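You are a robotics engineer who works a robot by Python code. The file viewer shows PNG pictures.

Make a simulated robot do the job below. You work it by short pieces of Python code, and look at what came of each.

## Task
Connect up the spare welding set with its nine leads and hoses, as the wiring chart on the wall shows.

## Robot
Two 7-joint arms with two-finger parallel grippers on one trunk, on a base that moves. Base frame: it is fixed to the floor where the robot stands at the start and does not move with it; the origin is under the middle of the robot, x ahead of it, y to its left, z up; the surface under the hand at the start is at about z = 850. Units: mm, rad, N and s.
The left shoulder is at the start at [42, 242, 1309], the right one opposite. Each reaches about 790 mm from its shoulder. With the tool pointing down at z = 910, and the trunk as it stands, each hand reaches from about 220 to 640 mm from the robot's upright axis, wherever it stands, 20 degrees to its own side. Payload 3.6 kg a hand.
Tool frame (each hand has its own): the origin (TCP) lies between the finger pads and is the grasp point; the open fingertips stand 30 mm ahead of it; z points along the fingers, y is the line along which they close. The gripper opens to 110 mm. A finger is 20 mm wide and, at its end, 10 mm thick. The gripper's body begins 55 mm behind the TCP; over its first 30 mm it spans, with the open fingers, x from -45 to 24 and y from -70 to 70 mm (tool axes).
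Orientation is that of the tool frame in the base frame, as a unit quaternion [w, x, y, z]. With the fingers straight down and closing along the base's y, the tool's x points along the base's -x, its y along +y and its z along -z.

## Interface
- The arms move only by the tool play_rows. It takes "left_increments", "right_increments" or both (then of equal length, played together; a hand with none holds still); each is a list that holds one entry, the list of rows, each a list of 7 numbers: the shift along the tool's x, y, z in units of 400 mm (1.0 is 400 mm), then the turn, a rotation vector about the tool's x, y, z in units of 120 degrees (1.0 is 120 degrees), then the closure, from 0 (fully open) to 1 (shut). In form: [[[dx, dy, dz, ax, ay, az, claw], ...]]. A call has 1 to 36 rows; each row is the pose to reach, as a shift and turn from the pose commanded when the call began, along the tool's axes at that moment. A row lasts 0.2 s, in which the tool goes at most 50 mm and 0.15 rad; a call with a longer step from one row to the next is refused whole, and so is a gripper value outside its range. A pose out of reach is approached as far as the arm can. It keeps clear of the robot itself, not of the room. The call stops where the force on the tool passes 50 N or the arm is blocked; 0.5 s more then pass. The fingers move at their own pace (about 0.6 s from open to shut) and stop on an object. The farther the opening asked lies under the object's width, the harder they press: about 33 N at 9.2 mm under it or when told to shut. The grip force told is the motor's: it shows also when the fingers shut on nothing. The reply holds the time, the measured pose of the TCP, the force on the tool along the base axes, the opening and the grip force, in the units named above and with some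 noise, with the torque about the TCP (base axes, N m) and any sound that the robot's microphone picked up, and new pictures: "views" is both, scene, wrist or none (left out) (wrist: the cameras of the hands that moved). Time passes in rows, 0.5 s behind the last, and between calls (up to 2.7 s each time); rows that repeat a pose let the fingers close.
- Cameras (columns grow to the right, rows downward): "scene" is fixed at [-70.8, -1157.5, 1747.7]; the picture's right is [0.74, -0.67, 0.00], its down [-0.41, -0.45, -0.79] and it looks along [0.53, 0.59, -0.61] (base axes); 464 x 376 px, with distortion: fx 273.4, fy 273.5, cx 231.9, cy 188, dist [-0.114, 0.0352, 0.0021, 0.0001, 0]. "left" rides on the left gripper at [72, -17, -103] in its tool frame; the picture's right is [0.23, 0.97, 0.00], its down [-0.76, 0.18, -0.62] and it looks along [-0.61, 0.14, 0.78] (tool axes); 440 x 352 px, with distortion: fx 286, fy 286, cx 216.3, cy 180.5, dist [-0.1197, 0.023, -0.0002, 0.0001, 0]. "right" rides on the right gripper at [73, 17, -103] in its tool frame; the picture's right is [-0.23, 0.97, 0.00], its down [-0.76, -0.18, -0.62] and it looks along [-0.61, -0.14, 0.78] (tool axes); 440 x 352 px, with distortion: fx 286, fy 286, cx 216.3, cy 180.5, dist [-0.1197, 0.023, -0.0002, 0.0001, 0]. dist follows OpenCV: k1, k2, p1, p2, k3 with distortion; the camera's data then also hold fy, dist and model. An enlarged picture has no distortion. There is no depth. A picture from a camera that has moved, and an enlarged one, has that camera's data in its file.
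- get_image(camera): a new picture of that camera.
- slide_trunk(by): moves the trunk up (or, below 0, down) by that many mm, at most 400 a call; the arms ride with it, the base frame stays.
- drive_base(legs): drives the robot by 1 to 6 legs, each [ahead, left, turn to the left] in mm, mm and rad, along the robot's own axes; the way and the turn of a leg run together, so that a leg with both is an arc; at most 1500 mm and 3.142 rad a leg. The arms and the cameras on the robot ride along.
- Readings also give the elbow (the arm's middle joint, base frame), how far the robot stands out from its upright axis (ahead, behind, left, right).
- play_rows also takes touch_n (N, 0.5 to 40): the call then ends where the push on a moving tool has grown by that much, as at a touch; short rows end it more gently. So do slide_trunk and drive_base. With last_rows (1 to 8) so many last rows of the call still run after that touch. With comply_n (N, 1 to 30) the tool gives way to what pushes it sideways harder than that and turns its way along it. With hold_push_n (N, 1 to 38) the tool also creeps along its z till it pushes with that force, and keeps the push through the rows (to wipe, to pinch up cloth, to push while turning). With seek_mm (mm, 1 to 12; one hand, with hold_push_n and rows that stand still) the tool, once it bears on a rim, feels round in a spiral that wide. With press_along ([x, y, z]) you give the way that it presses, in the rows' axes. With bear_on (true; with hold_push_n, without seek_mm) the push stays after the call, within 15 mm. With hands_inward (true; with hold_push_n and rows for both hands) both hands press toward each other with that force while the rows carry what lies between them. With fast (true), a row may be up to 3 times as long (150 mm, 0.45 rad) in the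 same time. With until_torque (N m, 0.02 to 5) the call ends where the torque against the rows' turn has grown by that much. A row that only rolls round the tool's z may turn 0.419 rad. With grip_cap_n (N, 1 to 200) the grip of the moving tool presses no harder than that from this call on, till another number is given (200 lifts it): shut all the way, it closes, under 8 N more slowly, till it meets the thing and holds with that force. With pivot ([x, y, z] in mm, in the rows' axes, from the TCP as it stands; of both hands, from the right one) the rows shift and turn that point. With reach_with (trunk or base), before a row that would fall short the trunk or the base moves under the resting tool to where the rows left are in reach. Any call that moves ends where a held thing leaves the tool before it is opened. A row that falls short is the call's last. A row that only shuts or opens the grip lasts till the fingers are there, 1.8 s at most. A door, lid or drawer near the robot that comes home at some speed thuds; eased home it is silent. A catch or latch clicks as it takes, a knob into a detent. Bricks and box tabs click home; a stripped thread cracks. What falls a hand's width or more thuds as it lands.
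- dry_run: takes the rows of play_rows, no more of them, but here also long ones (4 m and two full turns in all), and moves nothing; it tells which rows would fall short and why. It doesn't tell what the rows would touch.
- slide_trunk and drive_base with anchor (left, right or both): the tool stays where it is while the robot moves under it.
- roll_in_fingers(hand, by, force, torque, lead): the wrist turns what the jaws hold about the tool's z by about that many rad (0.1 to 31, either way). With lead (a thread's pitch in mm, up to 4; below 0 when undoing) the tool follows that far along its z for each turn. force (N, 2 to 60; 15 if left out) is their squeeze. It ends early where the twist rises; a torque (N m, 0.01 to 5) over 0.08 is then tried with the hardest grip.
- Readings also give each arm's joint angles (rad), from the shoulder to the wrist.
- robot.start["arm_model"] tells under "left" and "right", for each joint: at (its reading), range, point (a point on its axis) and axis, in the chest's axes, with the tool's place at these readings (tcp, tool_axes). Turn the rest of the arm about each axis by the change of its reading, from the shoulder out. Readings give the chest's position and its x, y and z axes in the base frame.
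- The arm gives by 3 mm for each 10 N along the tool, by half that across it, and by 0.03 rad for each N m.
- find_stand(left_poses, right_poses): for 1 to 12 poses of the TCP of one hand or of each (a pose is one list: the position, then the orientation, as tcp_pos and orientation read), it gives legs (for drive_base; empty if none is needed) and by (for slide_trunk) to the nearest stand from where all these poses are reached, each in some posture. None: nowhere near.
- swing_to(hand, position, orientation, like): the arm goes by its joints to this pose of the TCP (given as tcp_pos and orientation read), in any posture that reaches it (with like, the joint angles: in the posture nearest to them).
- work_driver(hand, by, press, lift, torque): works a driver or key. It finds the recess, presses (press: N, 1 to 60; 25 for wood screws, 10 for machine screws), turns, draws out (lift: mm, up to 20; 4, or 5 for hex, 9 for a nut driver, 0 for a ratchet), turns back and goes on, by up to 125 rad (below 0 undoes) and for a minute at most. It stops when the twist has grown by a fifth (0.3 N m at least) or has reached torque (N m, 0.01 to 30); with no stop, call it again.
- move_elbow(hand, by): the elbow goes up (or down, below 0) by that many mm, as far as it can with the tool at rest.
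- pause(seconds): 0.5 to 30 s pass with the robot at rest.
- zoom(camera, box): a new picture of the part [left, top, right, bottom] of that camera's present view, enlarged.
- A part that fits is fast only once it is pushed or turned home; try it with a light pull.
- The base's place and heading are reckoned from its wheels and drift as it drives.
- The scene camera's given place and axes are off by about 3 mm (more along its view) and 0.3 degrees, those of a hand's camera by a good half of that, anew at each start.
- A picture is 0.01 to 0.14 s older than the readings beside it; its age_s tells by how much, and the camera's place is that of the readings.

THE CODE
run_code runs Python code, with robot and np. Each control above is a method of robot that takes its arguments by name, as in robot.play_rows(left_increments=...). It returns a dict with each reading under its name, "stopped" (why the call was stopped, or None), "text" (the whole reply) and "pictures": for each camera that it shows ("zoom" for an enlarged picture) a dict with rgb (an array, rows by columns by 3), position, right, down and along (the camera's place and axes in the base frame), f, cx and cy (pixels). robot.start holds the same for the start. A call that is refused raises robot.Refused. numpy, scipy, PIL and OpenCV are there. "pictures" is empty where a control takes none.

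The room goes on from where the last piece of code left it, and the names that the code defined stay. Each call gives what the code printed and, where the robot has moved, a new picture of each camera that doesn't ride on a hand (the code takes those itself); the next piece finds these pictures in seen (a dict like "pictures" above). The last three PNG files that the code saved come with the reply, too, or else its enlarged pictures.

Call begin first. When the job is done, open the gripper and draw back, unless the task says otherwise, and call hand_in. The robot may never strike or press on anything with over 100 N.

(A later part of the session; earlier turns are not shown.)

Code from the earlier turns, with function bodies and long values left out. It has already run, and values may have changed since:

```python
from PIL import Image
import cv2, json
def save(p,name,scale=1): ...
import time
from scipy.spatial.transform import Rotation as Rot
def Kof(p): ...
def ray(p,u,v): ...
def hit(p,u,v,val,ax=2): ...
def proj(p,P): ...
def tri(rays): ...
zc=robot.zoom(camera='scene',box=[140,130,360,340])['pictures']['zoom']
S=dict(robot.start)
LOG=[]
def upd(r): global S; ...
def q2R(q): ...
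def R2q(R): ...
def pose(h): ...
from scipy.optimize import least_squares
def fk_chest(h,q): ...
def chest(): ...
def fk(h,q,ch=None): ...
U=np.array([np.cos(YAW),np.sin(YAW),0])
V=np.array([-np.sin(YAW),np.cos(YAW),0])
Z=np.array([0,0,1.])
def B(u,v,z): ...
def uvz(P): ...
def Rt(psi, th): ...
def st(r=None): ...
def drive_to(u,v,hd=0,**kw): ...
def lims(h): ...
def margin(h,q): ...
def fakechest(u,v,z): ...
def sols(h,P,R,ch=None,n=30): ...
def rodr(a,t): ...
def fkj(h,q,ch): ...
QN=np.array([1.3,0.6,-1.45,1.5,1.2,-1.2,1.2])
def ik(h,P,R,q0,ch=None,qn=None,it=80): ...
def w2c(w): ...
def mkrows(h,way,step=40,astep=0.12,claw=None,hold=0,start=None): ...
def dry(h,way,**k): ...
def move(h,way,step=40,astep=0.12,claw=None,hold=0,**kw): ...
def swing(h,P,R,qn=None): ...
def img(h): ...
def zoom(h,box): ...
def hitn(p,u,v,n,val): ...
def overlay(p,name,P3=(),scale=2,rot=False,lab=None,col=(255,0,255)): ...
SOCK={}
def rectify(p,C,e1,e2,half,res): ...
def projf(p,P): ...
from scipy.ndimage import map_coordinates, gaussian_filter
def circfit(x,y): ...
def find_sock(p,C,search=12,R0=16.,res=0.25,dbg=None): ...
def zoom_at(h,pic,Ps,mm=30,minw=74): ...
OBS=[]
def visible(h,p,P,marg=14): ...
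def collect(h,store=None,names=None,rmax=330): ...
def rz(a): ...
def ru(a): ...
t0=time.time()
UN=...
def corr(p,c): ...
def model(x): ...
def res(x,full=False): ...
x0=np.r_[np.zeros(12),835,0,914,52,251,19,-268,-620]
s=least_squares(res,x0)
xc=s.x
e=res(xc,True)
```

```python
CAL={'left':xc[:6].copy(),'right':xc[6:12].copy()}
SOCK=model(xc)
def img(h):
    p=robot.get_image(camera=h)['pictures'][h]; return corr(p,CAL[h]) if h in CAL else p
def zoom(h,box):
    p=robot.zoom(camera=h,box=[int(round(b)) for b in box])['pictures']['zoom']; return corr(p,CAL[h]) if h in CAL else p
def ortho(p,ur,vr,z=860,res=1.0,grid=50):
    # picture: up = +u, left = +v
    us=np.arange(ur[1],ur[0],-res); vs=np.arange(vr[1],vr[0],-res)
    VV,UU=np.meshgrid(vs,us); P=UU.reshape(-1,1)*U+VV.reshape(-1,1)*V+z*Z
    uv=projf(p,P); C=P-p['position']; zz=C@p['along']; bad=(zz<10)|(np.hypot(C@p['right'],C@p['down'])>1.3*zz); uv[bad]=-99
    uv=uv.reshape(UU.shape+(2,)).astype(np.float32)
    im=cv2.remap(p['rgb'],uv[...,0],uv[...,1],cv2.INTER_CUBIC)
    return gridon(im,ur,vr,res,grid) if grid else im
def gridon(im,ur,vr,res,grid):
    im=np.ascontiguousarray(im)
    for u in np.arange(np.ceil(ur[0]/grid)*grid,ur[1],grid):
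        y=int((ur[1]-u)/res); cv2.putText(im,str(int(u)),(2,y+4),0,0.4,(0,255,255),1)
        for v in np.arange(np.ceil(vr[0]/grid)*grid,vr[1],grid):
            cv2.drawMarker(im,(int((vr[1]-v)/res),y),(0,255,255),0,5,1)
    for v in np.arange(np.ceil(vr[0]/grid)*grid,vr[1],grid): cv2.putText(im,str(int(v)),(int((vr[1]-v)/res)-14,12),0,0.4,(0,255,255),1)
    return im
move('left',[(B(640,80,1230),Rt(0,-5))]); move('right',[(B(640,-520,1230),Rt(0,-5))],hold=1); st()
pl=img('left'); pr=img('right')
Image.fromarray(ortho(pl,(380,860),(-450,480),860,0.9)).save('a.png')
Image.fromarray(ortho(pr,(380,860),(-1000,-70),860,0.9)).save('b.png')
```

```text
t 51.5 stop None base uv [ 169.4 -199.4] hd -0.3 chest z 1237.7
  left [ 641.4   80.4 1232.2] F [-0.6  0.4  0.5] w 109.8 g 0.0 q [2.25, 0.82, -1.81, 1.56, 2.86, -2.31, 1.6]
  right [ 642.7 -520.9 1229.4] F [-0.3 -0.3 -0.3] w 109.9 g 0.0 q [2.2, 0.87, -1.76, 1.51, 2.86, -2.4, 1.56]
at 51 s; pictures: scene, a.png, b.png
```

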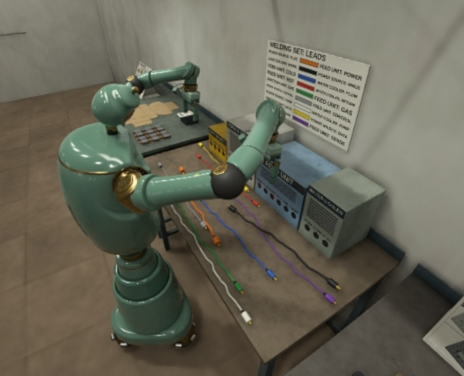

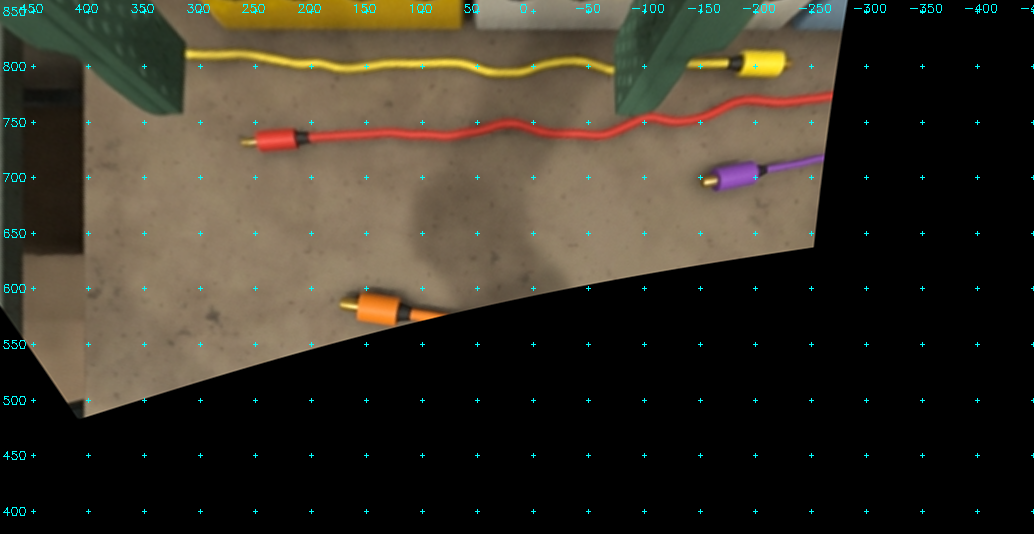

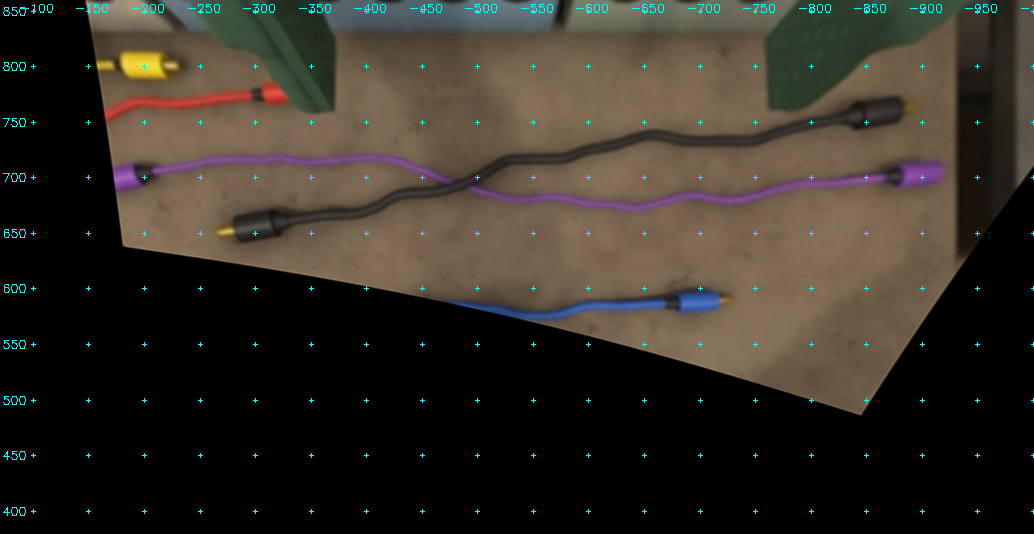

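```python
# ---- everything in bench coordinates from here on
TB={'yaw':np.radians(-10.8)-0.001,'o':np.zeros(3)}
TB0={'yaw':TB['yaw'],'o':TB['o'].copy()}
def Rb(T=None): return Rot.from_rotvec([0,0,(T or TB)['yaw']]).as_matrix()
def tob(P,T=None): return (np.asarray(P,float)-(T or TB)['o'])@Rb(T)
def fromb(P): return Rb()@np.asarray(P,float)+TB['o']
Sold={k:v.copy() for k,v in SOCK.items()}
SOCK={}
for k,ns in UN.items():
    c=np.mean([tob(Sold[n]) for n in ns],0)
    for i,n in enumerate(ns): SOCK[n]=np.array([834.4,c[1]+52*((len(ns)-1)/2-i),916.])
print({k:v.round(1).tolist() for k,v in SOCK.items()},tob(Sold['J_WORK']),tob(Sold['W_RETURN']))
YAW=0.; U=np.array([1.,0,0]); V=np.array([0,1.,0])
def B(u,v,z): return np.array([u,v,z],float)
def uvz(P): return np.asarray(P)
def pose(h): return tob(S[h+'_tcp_pos']), Rb().T@q2R(S[h+'_orientation'])
def chest(): return tob(S['chest position']), Rb().T@np.array(S['chest axes']).T
def force(h): return np.array(S[h+'_ft_force'])@Rb()
def torque(h): return np.array(S[h+'_wrist_torque'])@Rb()
def base(): b=S['robot x, y, heading']; p=tob([b[0],b[1],0]); return p[0],p[1],np.degrees(b[2]-TB['yaw'])
def angs(R):
    y=R[:,1]; psi=np.degrees(np.arctan2(-y[0],y[1])); hd=np.array([np.cos(np.radians(psi)),np.sin(np.radians(psi)),0])
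    return psi,np.degrees(np.arctan2(R[:,2]@hd,-R[2,2])),np.degrees(np.arcsin(y[2]))
def st(hs=('left','right')):
    print('t',S['t'],'stop',S['stopped'],'base',np.array(base()),'chest z',S['chest position'][2])
    for h in ([hs] if isinstance(hs,str) else hs):
        p,R=pose(h); print(' ',h,p,'ang',np.array(angs(R)),'F',force(h),'w',S[h+'_grip_width'],'g',S[h+'_grip_force'],'q',np.round(S[h+'_joint angles'],2).tolist())
def drive_to(u,v,hd=0,**kw):
    bu,bv,bh=base(); T=np.array([u-bu,v-bv]); dth=np.radians(hd-bh); a=np.radians(bh); legs=[]
    if abs(dth)>0.03: legs.append([0,0,float(dth)]); a+=dth
    c,s=np.cos(a),np.sin(a)
    if np.linalg.norm(T)>3: legs.append([float(c*T[0]+s*T[1]),float(-s*T[0]+c*T[1]),0.0])
    r=upd(robot.drive_base(legs=legs,**kw)); LOG.append(r['text'])
    if r['stopped']: print('STOPPED',r['stopped'])
    return r
def swing(h,P,R,qn=None):
    q,e=ik(h,P,R,QN if qn is None else qn,qn=qn); print('ik',np.round(q,2).tolist(),'e %.1f'%e)
    r=upd(robot.swing_to(hand=h,position=[float(x) for x in fromb(P)],orientation=R2q(Rb()@R),like=[float(x) for x in q]))
    if r['stopped']: print('STOPPED',r['stopped'])
    return r
def conv(p,h):
    p=corr(p,CAL[h]) if h in CAL else dict(p); T=TB0 if h=='scene' else TB
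    p['position']=tob(p['position'],T)
    for k in('right','down','along'): p[k]=np.array(p[k])@Rb(T)
    return p
def img(h): return conv(robot.get_image(camera=h)['pictures'][h],h)
def zoom(h,box): return conv(robot.zoom(camera=h,box=[int(round(b)) for b in box])['pictures']['zoom'],h)
PL={'redL':B(733,232,860),'yelR':B(802,-205,861),'purL':B(700,-184,861),'oraL':B(581,140,863),'blaL':B(656,-301,863),'blaR':B(759,-859,863),'bluR':B(588,-699,860),'purR':B(703,-897,861),'redR':B(776,-326,860)}
VIEWS={k:[] for k in PL}
def grab(h,ks):
    p=img(h)
    for k in ks:
        if visible(h,p,PL[k],12): VIEWS[k].append(zoom_at(h,p,[PL[k]],mm=45))
move('left',[(B(640,150,1050),Rt(0,5))],hold=1); grab('left',['redL'])
move('right',[(B(570,-330,1030),Rt(0,10))],hold=1); grab('right',['purL','blaL','redR','yelR'])
st()
ims=[v[-1]['rgb'] for k,v in VIEWS.items() if v]
def tile(ims,name,nc=3):
    H=max(i.shape[0] for i in ims); W=max(i.shape[1] for i in ims); nr=-(-len(ims)//nc); out=np.zeros((H*nr,W*min(nc,len(ims)),3),np.uint8)
    for i,im in enumerate(ims): out[(i//nc)*H:(i//nc)*H+im.shape[0],(i%nc)*W:(i%nc)*W+im.shape[1]]=im
    Image.fromarray(out).save(name)
tile(ims,'a.png')
```

```text
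{'J_WORK': [834.4, 251.7, 916.0], 'J_DATA': [834.4, 199.7, 916.0], 'J_GAS': [834.4, 147.7, 916.0], 'J_SENSE': [834.4, 95.7, 916.0], 'P_MINUS': [834.4, 19.5, 916.0], 'P_DATA': [834.4, -32.5, 916.0], 'P_PLUS': [834.4, -84.5, 916.0], 'P_CONTROL': [834.4, -136.5, 916.0], 'P_PUMP': [834.4, -188.5, 916.0], 'F_GAS': [834.4, -270.6, 916.0], 'F_SENSE': [834.4, -322.6, 916.0], 'F_POWER': [834.4, -374.6, 916.0], 'F_CONTROL': [834.4, -426.6, 916.0], 'F_COLD': [834.4, -478.6, 916.0], 'F_HOT': [834.4, -530.6, 916.0], 'W_PUMP': [834.4, -618.1, 916.0], 'W_FLOW': [834.4, -670.1, 916.0], 'W_RETURN': [834.4, -722.1, 916.0]} [834.6 251.5 916.1] [ 834.5 -721.9  916.1]
t 55.2 stop None base [ 169.6 -199.2   -0.3] chest z 1237.8
  left [ 639.2  150.  1050. ] ang [0.1 5.  0.4] F [-0.2 -0.2 -0.7] w 109.8 g 0.0 q [1.77, 1.15, -1.68, 1.86, 2.09, -1.78, 1.26]
  right [ 568.2 -327.7 1029.9] ang [-0.3  9.6  0.1] F [-0.1  0.7 -0.3] w 109.9 g 0.2 q [1.77, 0.66, -1.74, 2.18, 1.92, -1.71, 2.06]
at 55 s; pictures: scene, a.png
```

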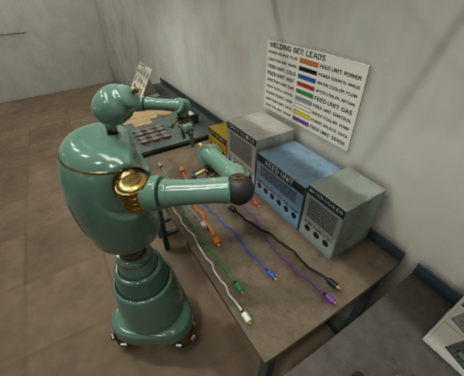

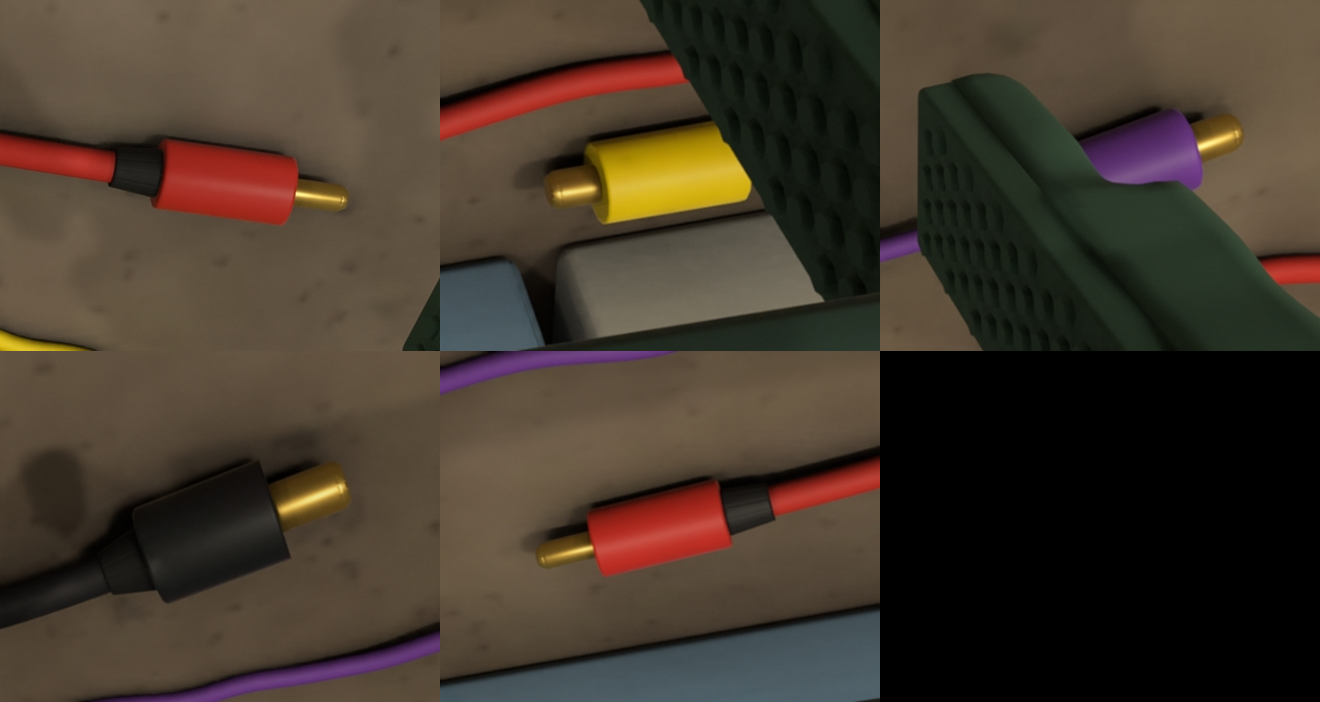

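```python
def cmask(rgb,c):
    hsv=cv2.cvtColor(cv2.GaussianBlur(rgb,(0,0),1.0),cv2.COLOR_RGB2HSV).astype(float); H,Sa,Va=hsv[...,0]*2,hsv[...,1]/255,hsv[...,2]
    if c=='red': m=((H<12)|(H>345))&(Sa>.55)&(Va>50)
    elif c=='orange': m=(H>14)&(H<36)&(Sa>.72)&(Va>80)
    elif c=='yellow': m=(H>42)&(H<62)&(Sa>.65)&(Va>90)
    elif c=='green': m=(H>100)&(H<150)&(Sa>.5)&(Va>55)
    elif c=='blue': m=(H>205)&(H<240)&(Sa>.5)&(Va>40)
    elif c=='purple': m=(H>260)&(H<310)&(Sa>.35)&(Va>35)
    elif c=='black': m=(Va<72)&(Sa<.24)
    elif c=='grey': m=(Sa<.17)&(Va>60)&(Va<190)
    elif c=='white': m=(Sa<.24)&(Va>125)
    return m.astype(np.float32)
def axis(psi,pit=0):
    a,b=np.radians(psi),np.radians(pit); return np.array([np.cos(a)*np.cos(b),np.sin(a)*np.cos(b),np.sin(b)])
_an=np.linspace(0,2*np.pi,48,endpoint=False)
def circ(C,a,r,an=_an):
    e1=np.cross(Z,a); e1/=np.linalg.norm(e1); e2=np.cross(a,e1); return C+r*(np.outer(np.cos(an),e1)+np.outer(np.sin(an),e2))
def hull(p,C,a,s0,s1,r0,r1):
    uv=projf(p,np.vstack([circ(C+a*s0,a,r0),circ(C+a*s1,a,r1)])); return cv2.convexHull(uv.astype(np.float32))[:,0]
def outline(p,C,a,r,L,s0=None):
    # 3D points on the silhouette of a cylinder, in a fixed parametrisation
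    e1=np.cross(Z,a); e1/=np.linalg.norm(e1); e2=np.cross(a,e1); w=p['position']-C
    ph=np.arctan2(w@e2,w@e1); d=np.hypot(w@e1,w@e2); al=np.arccos(min(r/d,1)); out=[]; sa=w@a
    ss=np.linspace(-L/2+1.5,L/2-1.5,16)
    A=C+r*(np.cos(ph+al)*e1+np.sin(ph+al)*e2)+np.outer(ss,a); Bb=C+r*(np.cos(ph-al)*e1+np.sin(ph-al)*e2)+np.outer(ss,a)
    t=np.linspace(0.06,0.94,16)
    near=ph-al+2*al*t; far=ph+al+(2*np.pi-2*al)*t
    F=circ(C+a*L/2,a,r,far if sa>L/2 else near); Rr=circ(C-a*L/2,a,r,far if sa<-L/2 else near)
    return [A,Bb,F,Rr]
DIM={'red':(9,35,3.5,16),'blue':(9,35,3.5,16),'green':(9,35,3.5,16),'black':(13,35,6,16),'orange':(13,35,6,16),'yellow':(11,35,5,16),'purple':(10,35,4,16),'grey':(11,35,5,16),'white':(12,35,5,16)}
TZ=850.
def coarse(p,col,C,psi,rad=14,dpsi=25):
    r,L=DIM[col][:2]; res=0.7; half=rad+32
    m=cmask(p['rgb'],col); q=dict(p); sc=2; ms=cv2.resize(m,None,fx=1/sc,fy=1/sc,interpolation=cv2.INTER_AREA); best=(-9,)
    for ps in psi+np.arange(-dpsi,dpsi+1,5):
        a=axis(ps); hl=hull(p,C,a,-L/2,L/2,r,r)/sc; c0=projf(p,C)[0]/sc; k=int(np.abs(hl-c0).max()*1.35)+2
        T=np.zeros((2*k+1,2*k+1),np.float32); cv2.fillConvexPoly(T,np.round(hl-c0+k).astype(np.int32),1)
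        w=max(2,int(k*0.15)); O=cv2.dilate(T,np.ones((2*w+1,2*w+1)))-T; T=T/T.sum()-O/O.sum()
        s=cv2.filter2D(ms,-1,T,borderType=cv2.BORDER_CONSTANT); yy,xx=np.mgrid[:s.shape[0],:s.shape[1]]
        s[np.hypot(xx-c0[0],yy-c0[1])>rad*p['f']/np.linalg.norm(C-p['position'])/sc]=-9
        j,i=np.unravel_index(s.argmax(),s.shape)
        if s[j,i]>best[0]: best=(s[j,i],hit(p,i*sc+.5,j*sc+.5,C[2]),ps)
    return best
def edgefit(ps,col,x0,free,passes=(2.5,1.5,0.8,0.6),prior=None):
    # x = u,v,z,psi,pitch,r,L
    x=np.array(x0,float); fr=list(free); data=None
    G=[]
    for p in ps:
        lab=cv2.GaussianBlur(p['rgb'].astype(np.float32),(0,0),0.8); G.append((np.sqrt(lab+4)*12,cv2.GaussianBlur(cmask(p['rgb'],col),(0,0),1.5)))
    for w in passes:
        data=[]
        for p,(g,m) in zip(ps,G):
            segs=outline(p,x[:3],axis(x[3],x[4]),x[5],x[6]); c0=projf(p,x[:3])[0]; k=p['f']/np.linalg.norm(x[:3]-p['position'])
            uv=[projf(p,s) for s in segs]; tg=np.vstack([np.gradient(u,axis=0) for u in uv]); uv=np.vstack(uv)
            n=np.c_[tg[:,1],-tg[:,0]]; n/=np.linalg.norm(n,axis=1)[:,None]+1e-9; n*=np.sign(((uv-c0)*n).sum(1))[:,None]
            ts=np.arange(-w*k,w*k+.01,0.25); X=uv[:,0,None]+n[:,0,None]*ts; Y=uv[:,1,None]+n[:,1,None]*ts
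            pr=np.stack([map_coordinates(g[...,c],[Y,X],order=1,mode='nearest') for c in range(3)],-1); gr=np.linalg.norm(np.gradient(pr,axis=1),axis=2)
            mi=map_coordinates(m,[Y-n[:,1,None]*4,X-n[:,0,None]*4],order=1); mo=map_coordinates(m,[Y+n[:,1,None]*4,X+n[:,0,None]*4],order=1)
            sc=gr*(0.1+np.clip(mi-mo,0,1)); ii=sc.argmax(1); ar=np.arange(len(ii))
            ok=(ii>0)&(ii<len(ts)-1)&(sc[ar,ii]>0.5)&(mi[ar,ii]>0.3)
            data.append((p,uv+n*ts[ii][:,None],n,ok,k))
        def f(y):
            xx=x.copy(); xx[fr]=y; e=[]
            for p,tg,n,ok,k in data:
                uv=projf(p,np.vstack(outline(p,xx[:3],axis(xx[3],xx[4]),xx[5],xx[6]))); e.append((((uv-tg)*n).sum(1)/k)[ok])
            e.append(0.01*(y-np.array(x0,float)[fr]))
            return np.concatenate(e)
        s=least_squares(f,x[fr],loss='cauchy',f_scale=max(0.12,w/6)); x[fr]=s.x
    e=s.fun[:-len(fr)]
    return x,dict(n=int((np.abs(e)<0.3).sum()),of=64*len(ps),med=round(float(np.median(np.abs(e))),3) if len(e) else 9)
def drawplug(p,x,col):
    im=p['rgb'].copy(); a=axis(x[3],x[4]); rp,lp=DIM[col][2:]
    for hl in [hull(p,x[:3],a,-x[6]/2,x[6]/2,x[5],x[5]),hull(p,x[:3],a,x[6]/2,x[6]/2+lp,rp,rp)]:
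        cv2.polylines(im,[np.round(hl*16).astype(np.int32)],True,(0,255,255),1,cv2.LINE_AA,4)
    return im
ims=[]
for k,col,psi in [('redL','red',90),('redR','red',-90),('blaL','black',90),('yelR','yellow',-90)]:
    p=VIEWS[k][-1]; s_,C,ps=coarse(p,col,PL[k],psi); r,L=DIM[col][:2]
    x,info=edgefit([p],col,[*C,ps,0,r,L],[0,1,3,5,6]); print(k,round(s_,2),x.round(2).tolist(),info); ims.append(drawplug(p,x,col))
tile(ims,'a.png',2)
```

```text
redL 0.86 [733.07, 233.83, 860.0, 94.71, 0.0, 8.78, 33.41] {'n': 51, 'of': 64, 'med': 0.053}
redR 0.9 [776.03, -325.45, 860.0, -85.19, 0.0, 8.99, 33.37] {'n': 56, 'of': 64, 'med': 0.068}
code18:24: RuntimeWarning: invalid value encountered in arccos
  ph=np.arctan2(w@e2,w@e1); d=np.hypot(w@e1,w@e2); al=np.arccos(min(r/d,1)); out=[]; sa=w@a
blaL 0.69 [653.56, -302.52, 863.0, 100.04, 0.0, 15.03, 33.02] {'n': 30, 'of': 64, 'med': 0.079}
yelR 0.77 [801.3, -202.24, 861.0, -90.9, 0.0, 9.86, 33.81] {'n': 42, 'of': 64, 'med': 0.049}
at 55 s; pictures: a.png
```

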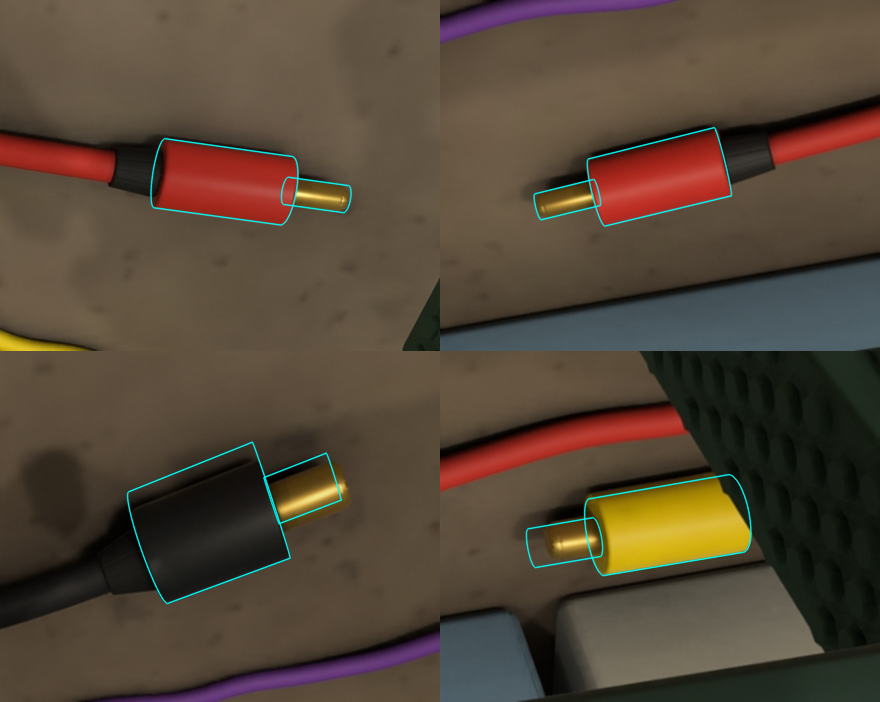

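```python
print(dry('right',[(B(600,-380,1030),Rt(90,0))]))
move('right',[(B(600,-380,1030),Rt(90,0))],claw=w2c(40))
print(dry('left',[(B(590,-100,1130),Rt(-90,50))]))
move('left',[(B(590,-100,1130),Rt(-90,50))],hold=1); st()
p=img('left'); P,R=pose('right')
pts=[];lab=[]
for x,z in [(0,30),(0,0),(-24,-55),(-24,-85),(-45,-85)]:
    for y in [-70,-55,-20,20,55,70]: pts.append(P+R@[x,y,z]); lab.append(f'{y},{z}')
z=zoom_at('left',p,[P+R@[0,0,-60]],mm=110); overlay(z,'a.png',pts,rot=False,lab=lab,col=(255,255,0)); overlay(p,'b.png',rot=True)
zc0=conv(zc,'scene'); print(hit(zc0,172/2,422/2,0),hit(zc0,143/2,383/2,0))
```

```text
every row is in reach
every row is in reach
t 61.9 stop None base [ 169.6 -199.2   -0.3] chest z 1239.0
  left [ 590.7 -101.1 1130.7] ang [-90.2  50.    0.7] F [ 0.8  0.2 -0.4] w 109.8 g 0.1 q [1.46, 0.96, -1.25, 2.05, 2.29, -1.16, -0.29]
  right [ 600.  -380.2 1030. ] ang [90.1 -0.2 -0. ] F [-0.3 -0.1 -0.3] w 40.3 g 0.0 q [1.58, 0.76, -1.51, 1.98, 2.14, -1.95, 0.26]
[448.3 367.4   0. ] [430.4 519.6   0. ]
at 62 s; pictures: scene, a.png, b.png
```

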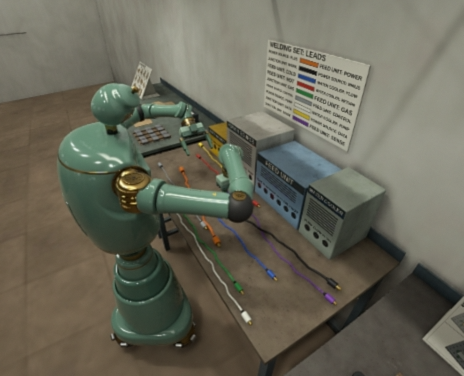

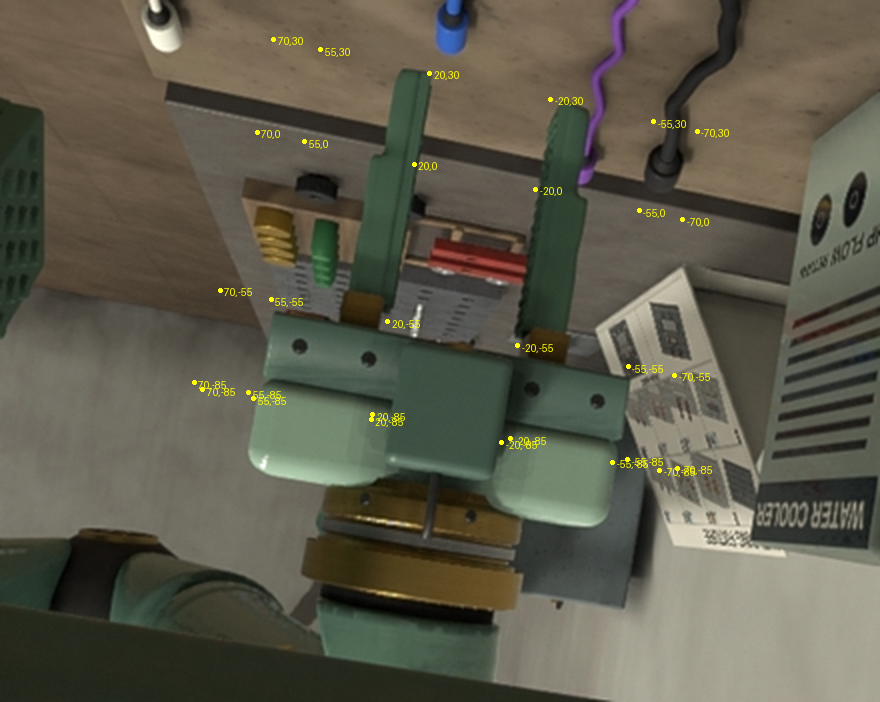

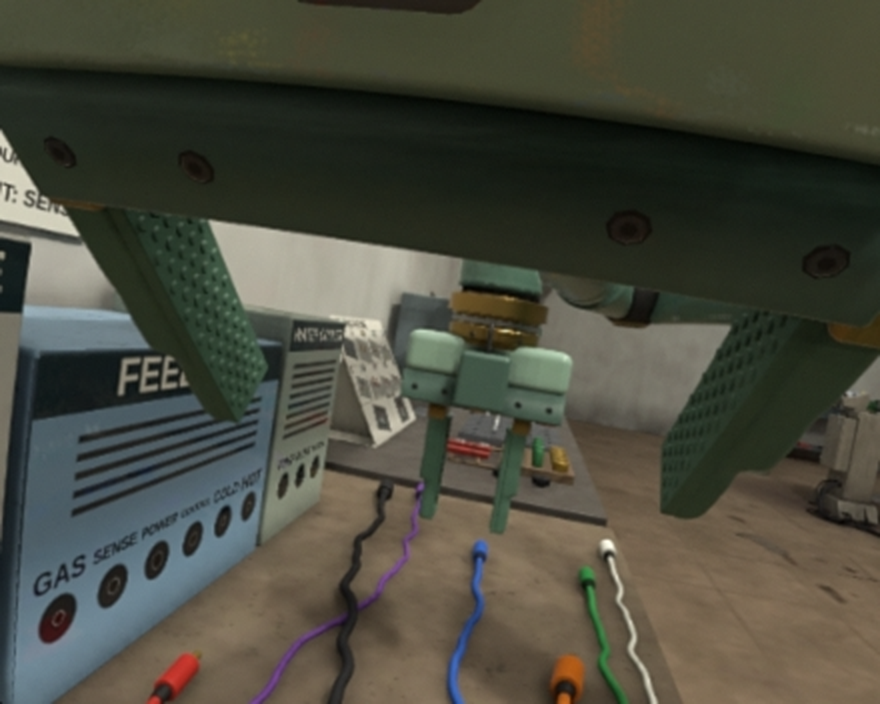

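```python
def park(h,z=1120,du=350,dv=340,th=20,claw=None):
    bu,bv,bh=base(); s=1 if h=='left' else -1; a=axis(bh); l=axis(bh+90)
    P=np.array([bu,bv,0])+a*du+l*s*dv; P[2]=z
    return move(h,[(P,Rt(bh,th))],claw=claw)
def locate(h,col,C,psi,rad=14,dpsi=25,free=(0,1,3),name='a.png',extra=[]):
    p=img(h); r,L=DIM[col][:2]; C=np.array(C,float)
    z=zoom_at(h,p,[C],mm=rad+32); s_,C,ps=coarse(z,col,C,psi,rad,dpsi)
    x,info=edgefit([z]+extra,col,[*C,ps,0,r,L],free); print('plug',col,round(s_,2),x.round(2).tolist(),info)
    tile([drawplug(z,x,col)[::-1,::-1],p['rgb'][::-1,::-1]],name,2)
    return x,z
def brass(rgb):
    hsv=cv2.cvtColor(cv2.GaussianBlur(rgb,(0,0),1.0),cv2.COLOR_RGB2HSV).astype(float); H,Sa,Va=hsv[...,0]*2,hsv[...,1]/255,hsv[...,2]
    return ((H>33)&(H<58)&(Sa>.52)&(Va>45)).astype(np.float32)
for c in DIM: DIM[c]=(DIM[c][0],34,DIM[c][2],16)
DIM['yellow']=(10,34,5,12)
park('right')
print(dry('left',[(B(654,-275,960),Rt(-80,10))]))
move('left',[(B(654,-275,960),Rt(-80,10))],claw=w2c(48),hold=2); st()
x,z=locate('left','black',B(655,-302,863),100)
```

```text
every row is in reach
t 67.6 stop None base [ 169.6 -199.2   -0.3] chest z 1238.0
  left [ 653.7 -273.   959.2] ang [-79.9  10.   -0.3] F [-0.1 -0.  -0.2] w 48.3 g 0.0 q [1.57, 0.04, -1.72, 1.29, 1.96, -1.44, 0.29]
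  right [ 518.3 -541.8 1120.5] ang [-0.2 20.3  0.2] F [-0.7 -0.2 -0.3] w 40.3 g 0.1 q [1.79, 1.54, -1.42, 2.47, 2.08, -1.84, 1.51]
plug black 0.68 [657.24, -302.8, 863.0, 100.15, 0.0, 13.0, 34.0] {'n': 26, 'of': 64, 'med': 0.177}
at 68 s; pictures: scene, a.png
```

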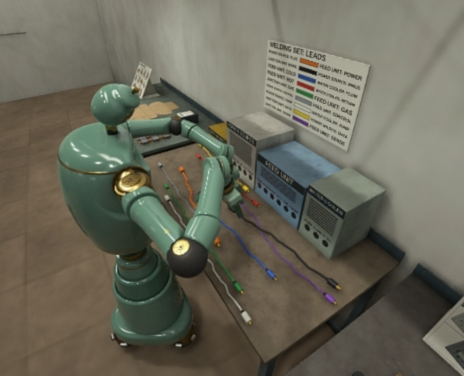

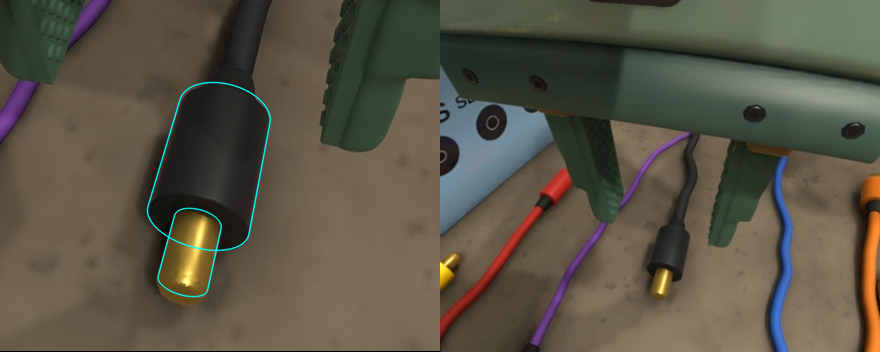

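```python
Rg=Rt(-80,10); Pg=x[:3]-axis(-80)*3.5
move('left',[(B(Pg[0],Pg[1],915),Rg),(B(Pg[0],Pg[1],888),Rg)],step=20,hold=1); st('left')
r=move('left',[(B(Pg[0],Pg[1],876),Rg)],step=0.8,touch_n=3); st('left'); print(r['text'])
```

```text
t 69.2 stop None base [ 169.6 -199.2   -0.3] chest z 1238.0
  left [ 655.8 -299.7  889.2] ang [-80.    9.8   0.2] F [ 0.3 -0.4  0. ] w 48.3 g 0.1 q [1.42, -0.09, -1.75, 1.08, 1.83, -1.35, 0.19]
STOPPED stopped in row 12 (left hand): the force on the tool changed by as much as was asked; the commanded pose now lies on the row's line, as far along as the tool got
t 72.2 stop stopped in row 12 (left hand): the force on the tool changed by as much as was asked; the commanded pose now lies on the row's line, as far along as the tool got base [ 169.6 -199.2   -0.3] chest z 1238.0
  left [ 656.  -300.5  881.6] ang [-80.    9.8  -0. ] F [-0.4  0.5  1.7] w 48.3 g 0.8 q [1.4, -0.1, -1.75, 1.05, 1.82, -1.34, 0.17]
t: 72.2
left_tcp_pos: [587.7, -418.7, 881.6]
left_orientation: [0.06, 0.71, 0.699, -0.061]
left_ft_force: [-0.3, 0.6, 1.7]
left_wrist_torque: [0.07, 0.08, -0.04]
left_grip_width: 48.3
left_grip_force: 0.8
left_joint angles: [1.403, -0.101, -1.752, 1.049, 1.819, -1.342, 0.173]
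left_elbow: [508.8, -114.6, 1146.8]
right_tcp_pos: [406.8, -629.8, 1120.5]
right_orientation: [0.176, 0.095, 0.98, -0.015]
right_ft_force: [-0.8, 0.3, 0.0]
right_wrist_torque: [0.0, -0.02, 0.02]
right_grip_width: 40.3
right_grip_force: 0.0
right_joint angles: [1.792, 1.541, -1.417, 2.468, 2.084, -1.841, 1.506]
right_elbow: [113.6, -789.5, 1244.8]
left joints allow a turn about the tool's z of: [3.142, -3.142]
trunk travel left (down, up): [-352.0, 411.0]
robot x, y, heading: [129.0, -227.6, -0.194]
stands out: [544.0, 299.0, 300.0, 618.0]
chest position: [166.9, -235.1, 1238.0]
chest axes: [[0.9753, -0.1944, -0.1053], [0.1955, 0.9807, 0.0001], [0.1032, -0.0207, 0.9944]]
stopped in row 12 (left hand): the force on the tool changed by as much as was asked; the commanded pose now lies on the row's line, as far along as the tool got
at 72 s; pictures: scene
```

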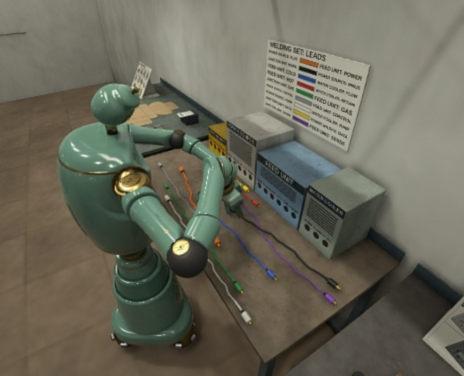

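```python
P,R=pose('left'); move('left',[(P+[0,0,2],None)]); move('left',[(None,None)],claw=1,hold=2); st('left')
P,R=pose('left'); r=move('left',[(P+[0,0,25],None)],step=12,hold=2); st('left'); print(torque('left').round(3).tolist())
way=[(B(640,-180,905),Rt(-85,10)),(B(632,0,905),Rt(-90,10)),(B(632,300,905),Rt(-90,5))]
print(dry('left',way,step=25))
save(img('left'),'a.png',2)
```

```text
t 73.7 stop None base [ 169.6 -199.2   -0.3] chest z 1238.0
  left [ 655.8 -299.4  883.5] ang [-80.    9.7   0.1] F [-0.   0.1  0.8] w 24.5 g 32.8 q [1.41, -0.1, -1.75, 1.05, 1.82, -1.35, 0.18]
t 74.8 stop None base [ 169.6 -199.2   -0.3] chest z 1238.0
  left [ 655.6 -299.2  908.6] ang [-80.    9.7   0.1] F [ 0.4  0.5 -0.5] w 24.5 g 33.0 q [1.46, -0.08, -1.73, 1.11, 1.86, -1.39, 0.22]
[-0.008, 0.039, 0.0]
every row is in reach
at 75 s; pictures: scene, a.png
```

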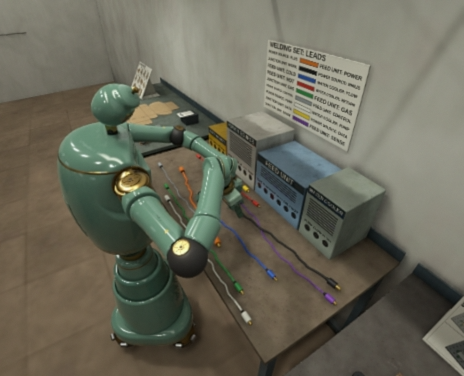

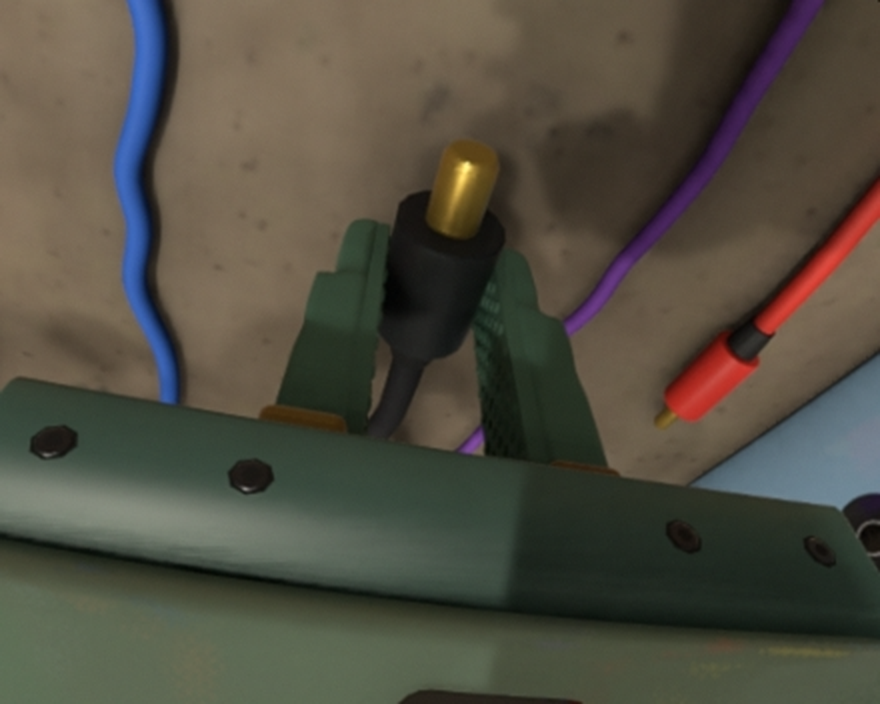

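```python
move('right',[(B(540,-560,1130),Rt(0,0))],claw=0)
move('left',[(B(640,-180,905),Rt(-85,10)),(B(632,0,905),Rt(-90,10))],step=20); st('left')
a=ortho(img('right'),(480,860),(-950,-150),860,1.0)
move('left',[(B(632,290,905),Rt(-90,5))],step=20); st('left')
b=ortho(img('right'),(480,860),(-950,-150),860,1.0)
tile([a,b],'a.png',1)
def overview(name='b.png',vr=(-950,420),ur=(380,860),res=1.25):
    p=img('scene'); z=zoom('scene',[135,125,365,345]); Image.fromarray(ortho(z,ur,vr,858,res,100)).save(name)
overview()
```

```text
t 79.7 stop None base [ 169.6 -199.2   -0.3] chest z 1237.8
  left [633.2  -0.4 902.6] ang [-90.3  10.1  -0.3] F [ 0.2 -0.8 -1. ] w 24.5 g 32.9 q [1.44, 0.81, -1.72, 1.75, 1.84, -1.35, -0.24]
t 83.4 stop None base [ 169.6 -199.2   -0.3] chest z 1237.7
  left [631.8 290.2 904.1] ang [-89.9   5.1   0.2] F [ 0.3  0.1 -1.2] w 24.5 g 32.6 q [1.43, 1.22, -1.7, 1.38, 2.05, -1.4, -1.03]
at 83 s; pictures: scene, a.png, b.png
```

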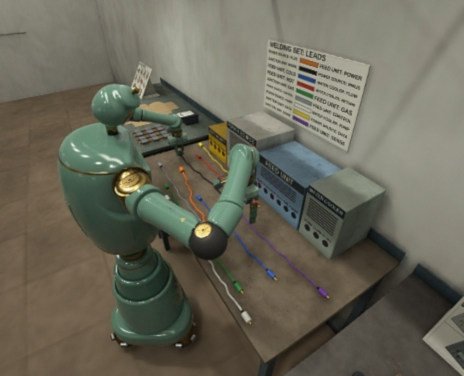

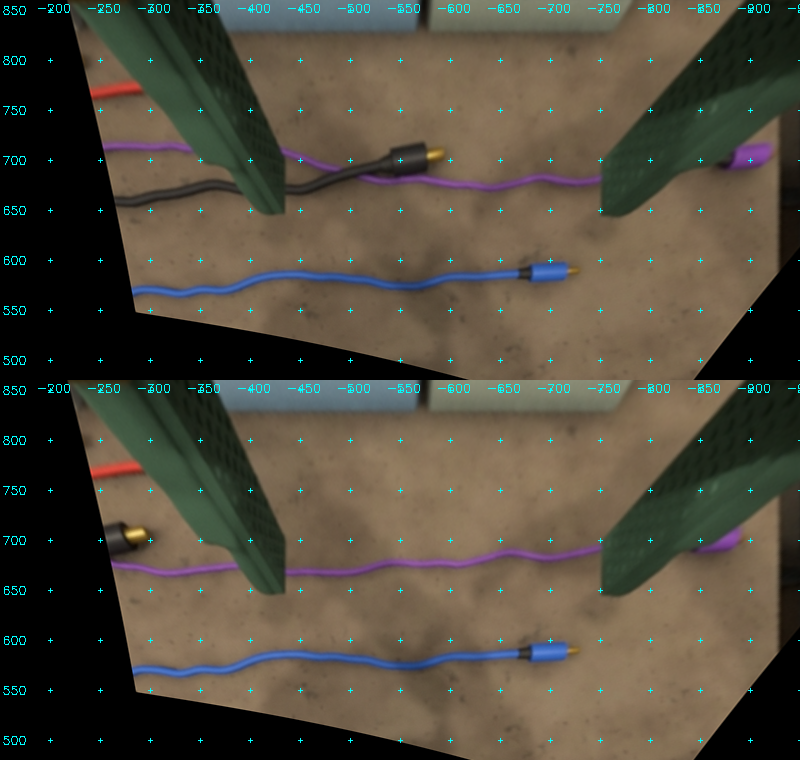

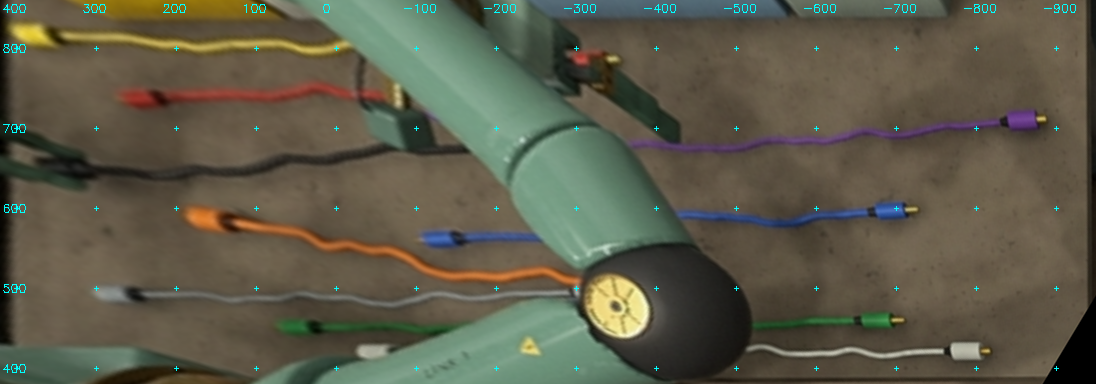

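```python
move('right',[(B(560,-230,1080),Rt(0,0))],hold=1)
p=img('right'); save(p,'b.png',2); Image.fromarray(ortho(p,(480,860),(-500,50),860,0.6)).save('a.png')
```

```text
at 86 s; pictures: scene, b.png, a.png
```

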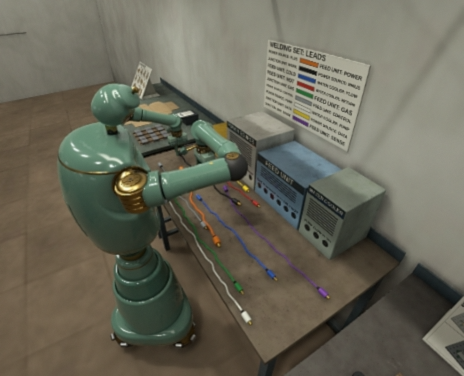

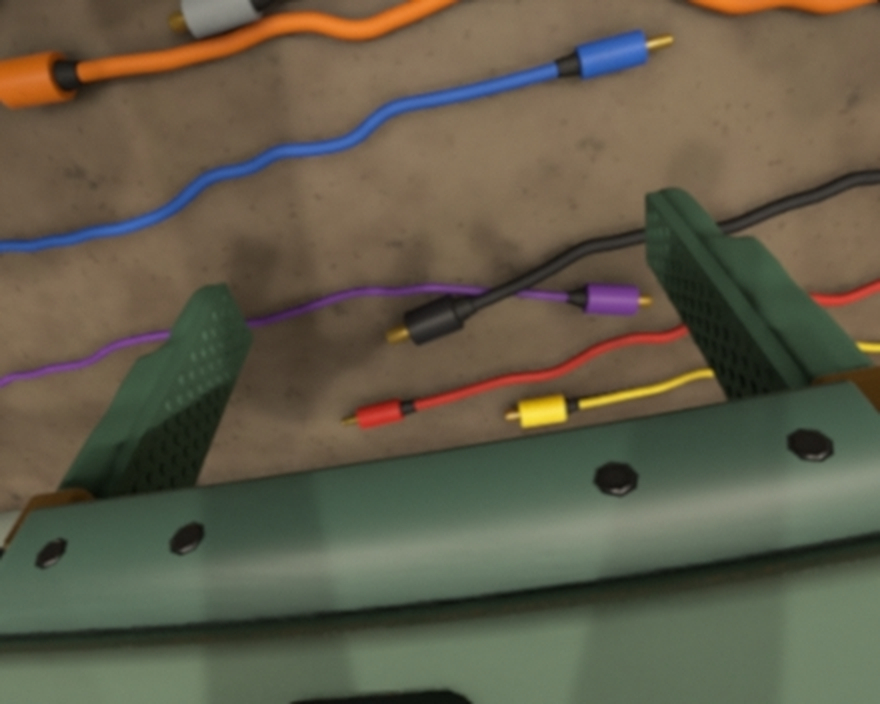

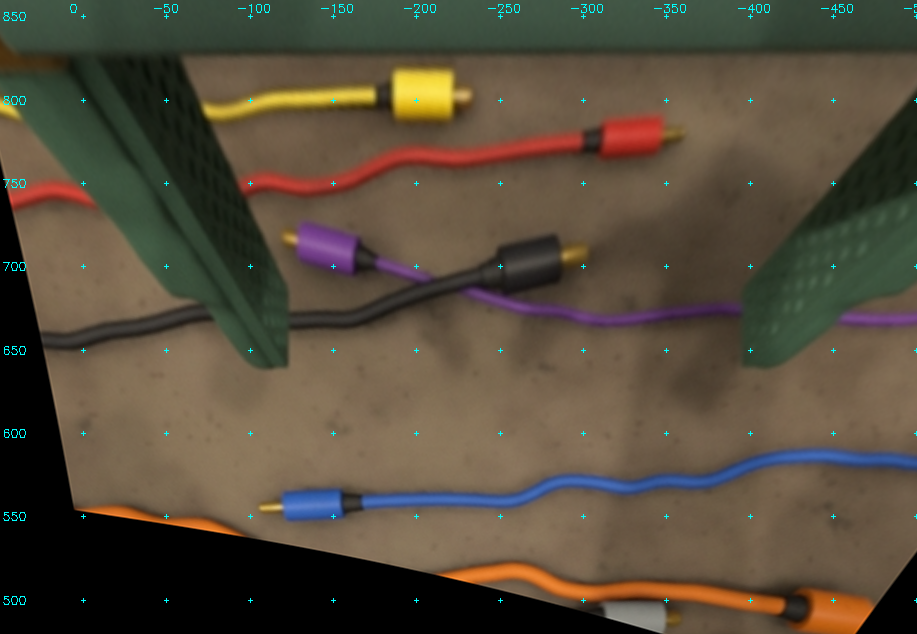

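```python
TZ=850.5
HELD={}
def lowcorner(th): t=np.radians(th); return 30*np.cos(t)+10*abs(np.sin(t))
def putdown(h,u,v,psi=None,up=70):
    H=HELD[h]; P,R=pose(h); ps=angs(R)[0] if psi is None else psi; R=Rt(ps,H['th']); C=B(u,v,TZ+DIM[H['col']][0]+0.7); T=C-R@H['c']
    move(h,[(T+[0,0,15],R)],step=25); move(h,[(T,R)],step=5,hold=1); f=force(h)
    move(h,[(None,None)],claw=w2c(2*DIM[H['col']][0]+14),hold=1); move(h,[(T+[0,0,up],R)],step=25); HELD.pop(h); print('put down, F',f)
def hover(h,col,C,psi,th,flip=False,up=60,way=[],**k):
    ps=psi+(180 if flip else 0); back=25+max(0,(th-20))*1.5
    P=B(C[0],C[1],TZ+lowcorner(th)+2+up)-axis(ps)*back
    move(h,way+[(P,Rt(ps,th))],claw=w2c(2*DIM[col][0]+24),hold=2); st(h)
    return locate(h,col,B(C[0],C[1],TZ+DIM[col][0]),psi,**k)
def grasp(h,col,x,th,flip=False,gap=16,clear=1.5,fwd=None,lift=25,dpsi=0,roll=0,side=0):
    r=DIM[col][0]; ps=x[3]+(180 if flip else 0)+dpsi; R=Rt(ps,th); dz=lowcorner(th)+clear-r
    fwd=dz*np.tan(np.radians(th))+(1.5 if th>20 else 0) if fwd is None else fwd
    C=np.array(x[:3],float); T=C-axis(ps)*fwd+Z*dz+axis(ps+90)*side
    if roll:
        Rr=Rot.from_rotvec(axis(ps)*np.radians(roll)).as_matrix(); R=Rr@R; T=C+Rr@(T-C)+Z*abs(np.sin(np.radians(roll)))*(r+gap/2+10)
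    move(h,[(T+[0,0,30],R)],step=25,claw=w2c(2*r+gap),hold=1); move(h,[(T+[0,0,6],R)],step=12,hold=1); 
    rr=move(h,[(T,R)],step=2,touch_n=4); f=force(h)
    if rr['stopped']: print('touched at',pose(h)[0],'aim',T); P=pose(h)[0]; move(h,[(P+[0,0,1.5],None)])
    move(h,[(None,None)],claw=1,hold=2); P,R=pose(h)
    c=R.T@(C-P); c[1]=0; HELD[h]=dict(col=col,th=th,c=c,a=R.T@axis(x[3]+dpsi),flip=flip); print('grasp at',P,'aim',T,'w',S[h+'_grip_width'],'F',force(h),'c',c)
    if lift: move(h,[(P+[0,0,lift],None)],step=12,hold=1)
    st(h)
P,R=Rt(0,0)[:,0],None
HELD['left']=dict(col='black',th=10,c=Rt(0,10).T@np.array([3.5,0,-20.]))
putdown('left',632,288)
park('right')
x,z=hover('left','black',B(702,-268,0),-80,10,way=[(B(640,100,980),Rt(-90,10))])
```

```text
put down, F [-0.2 -0.6 -0.8]
t 95.5 stop None base [ 169.5 -199.1   -0.3] chest z 1239.0
  left [ 697.  -241.6  946.6] ang [-80.2   9.7  -0.2] F [ 0.2 -0.4 -0.3] w 49.8 g 0.1 q [1.53, 0.06, -1.7, 1.14, 1.97, -1.45, 0.11]
plug black 0.81 [698.54, -264.77, 863.5, -75.76, 0.0, 13.0, 34.0] {'n': 30, 'of': 64, 'med': 0.105}
at 96 s; pictures: scene, a.png
```

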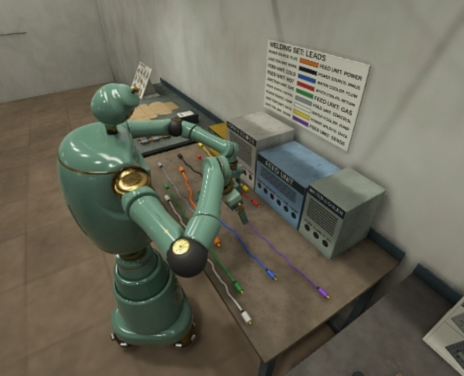

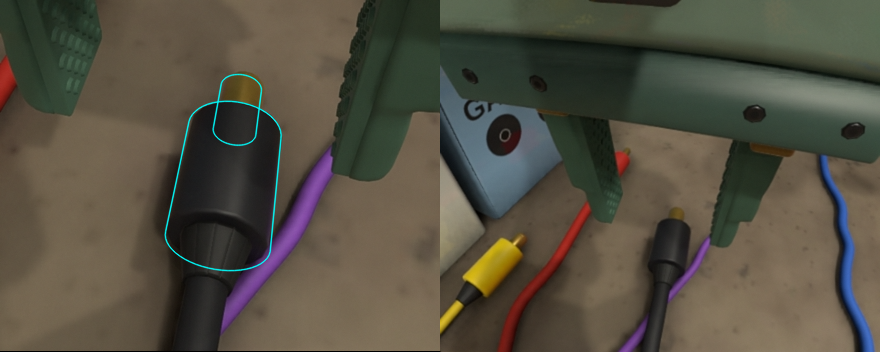

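```python
grasp('left','black',x,10,clear=7.5,gap=12,lift=45)
a=img('left')['rgb'][::-1,::-1]
P,R=pose('left'); move('left',[(B(615,-262,P[2]),Rt(-95,10))],step=20)
putdown('left',615,-266)
x,z=hover('left','purple',B(711,-148,0),72,5,flip=True)
```

```text
grasp at [ 698.6 -260.7  889.9] aim [ 697.4 -260.4  889.3] w 24.6 F [-0.5 -0.2 -0.3] c [ 0.7  0.  26.7]
t 101.1 stop None base [ 169.6 -199.2   -0.3] chest z 1239.1
  left [ 697.6 -259.8  935.9] ang [-75.9  10.   -0. ] F [ 0.2  0.4 -0.6] w 24.6 g 32.8 q [1.52, 0.0, -1.72, 1.08, 1.95, -1.42, 0.17]
put down, F [ 0.  -0.1 -1.3]
t 108.2 stop None base [ 169.6 -199.2   -0.3] chest z 1237.0
  left [ 719.  -122.2  943.5] ang [-108.     5.2   -0.2] F [-0.1  0.2  0.8] w 43.5 g 0.2 q [1.52, 0.3, -1.65, 1.22, 2.03, -1.61, -0.48]
plug purple 0.87 [708.29, -147.6, 860.5, 74.32, 0.0, 10.0, 34.0] {'n': 38, 'of': 64, 'med': 0.151}
at 108 s; pictures: scene, a.png
```

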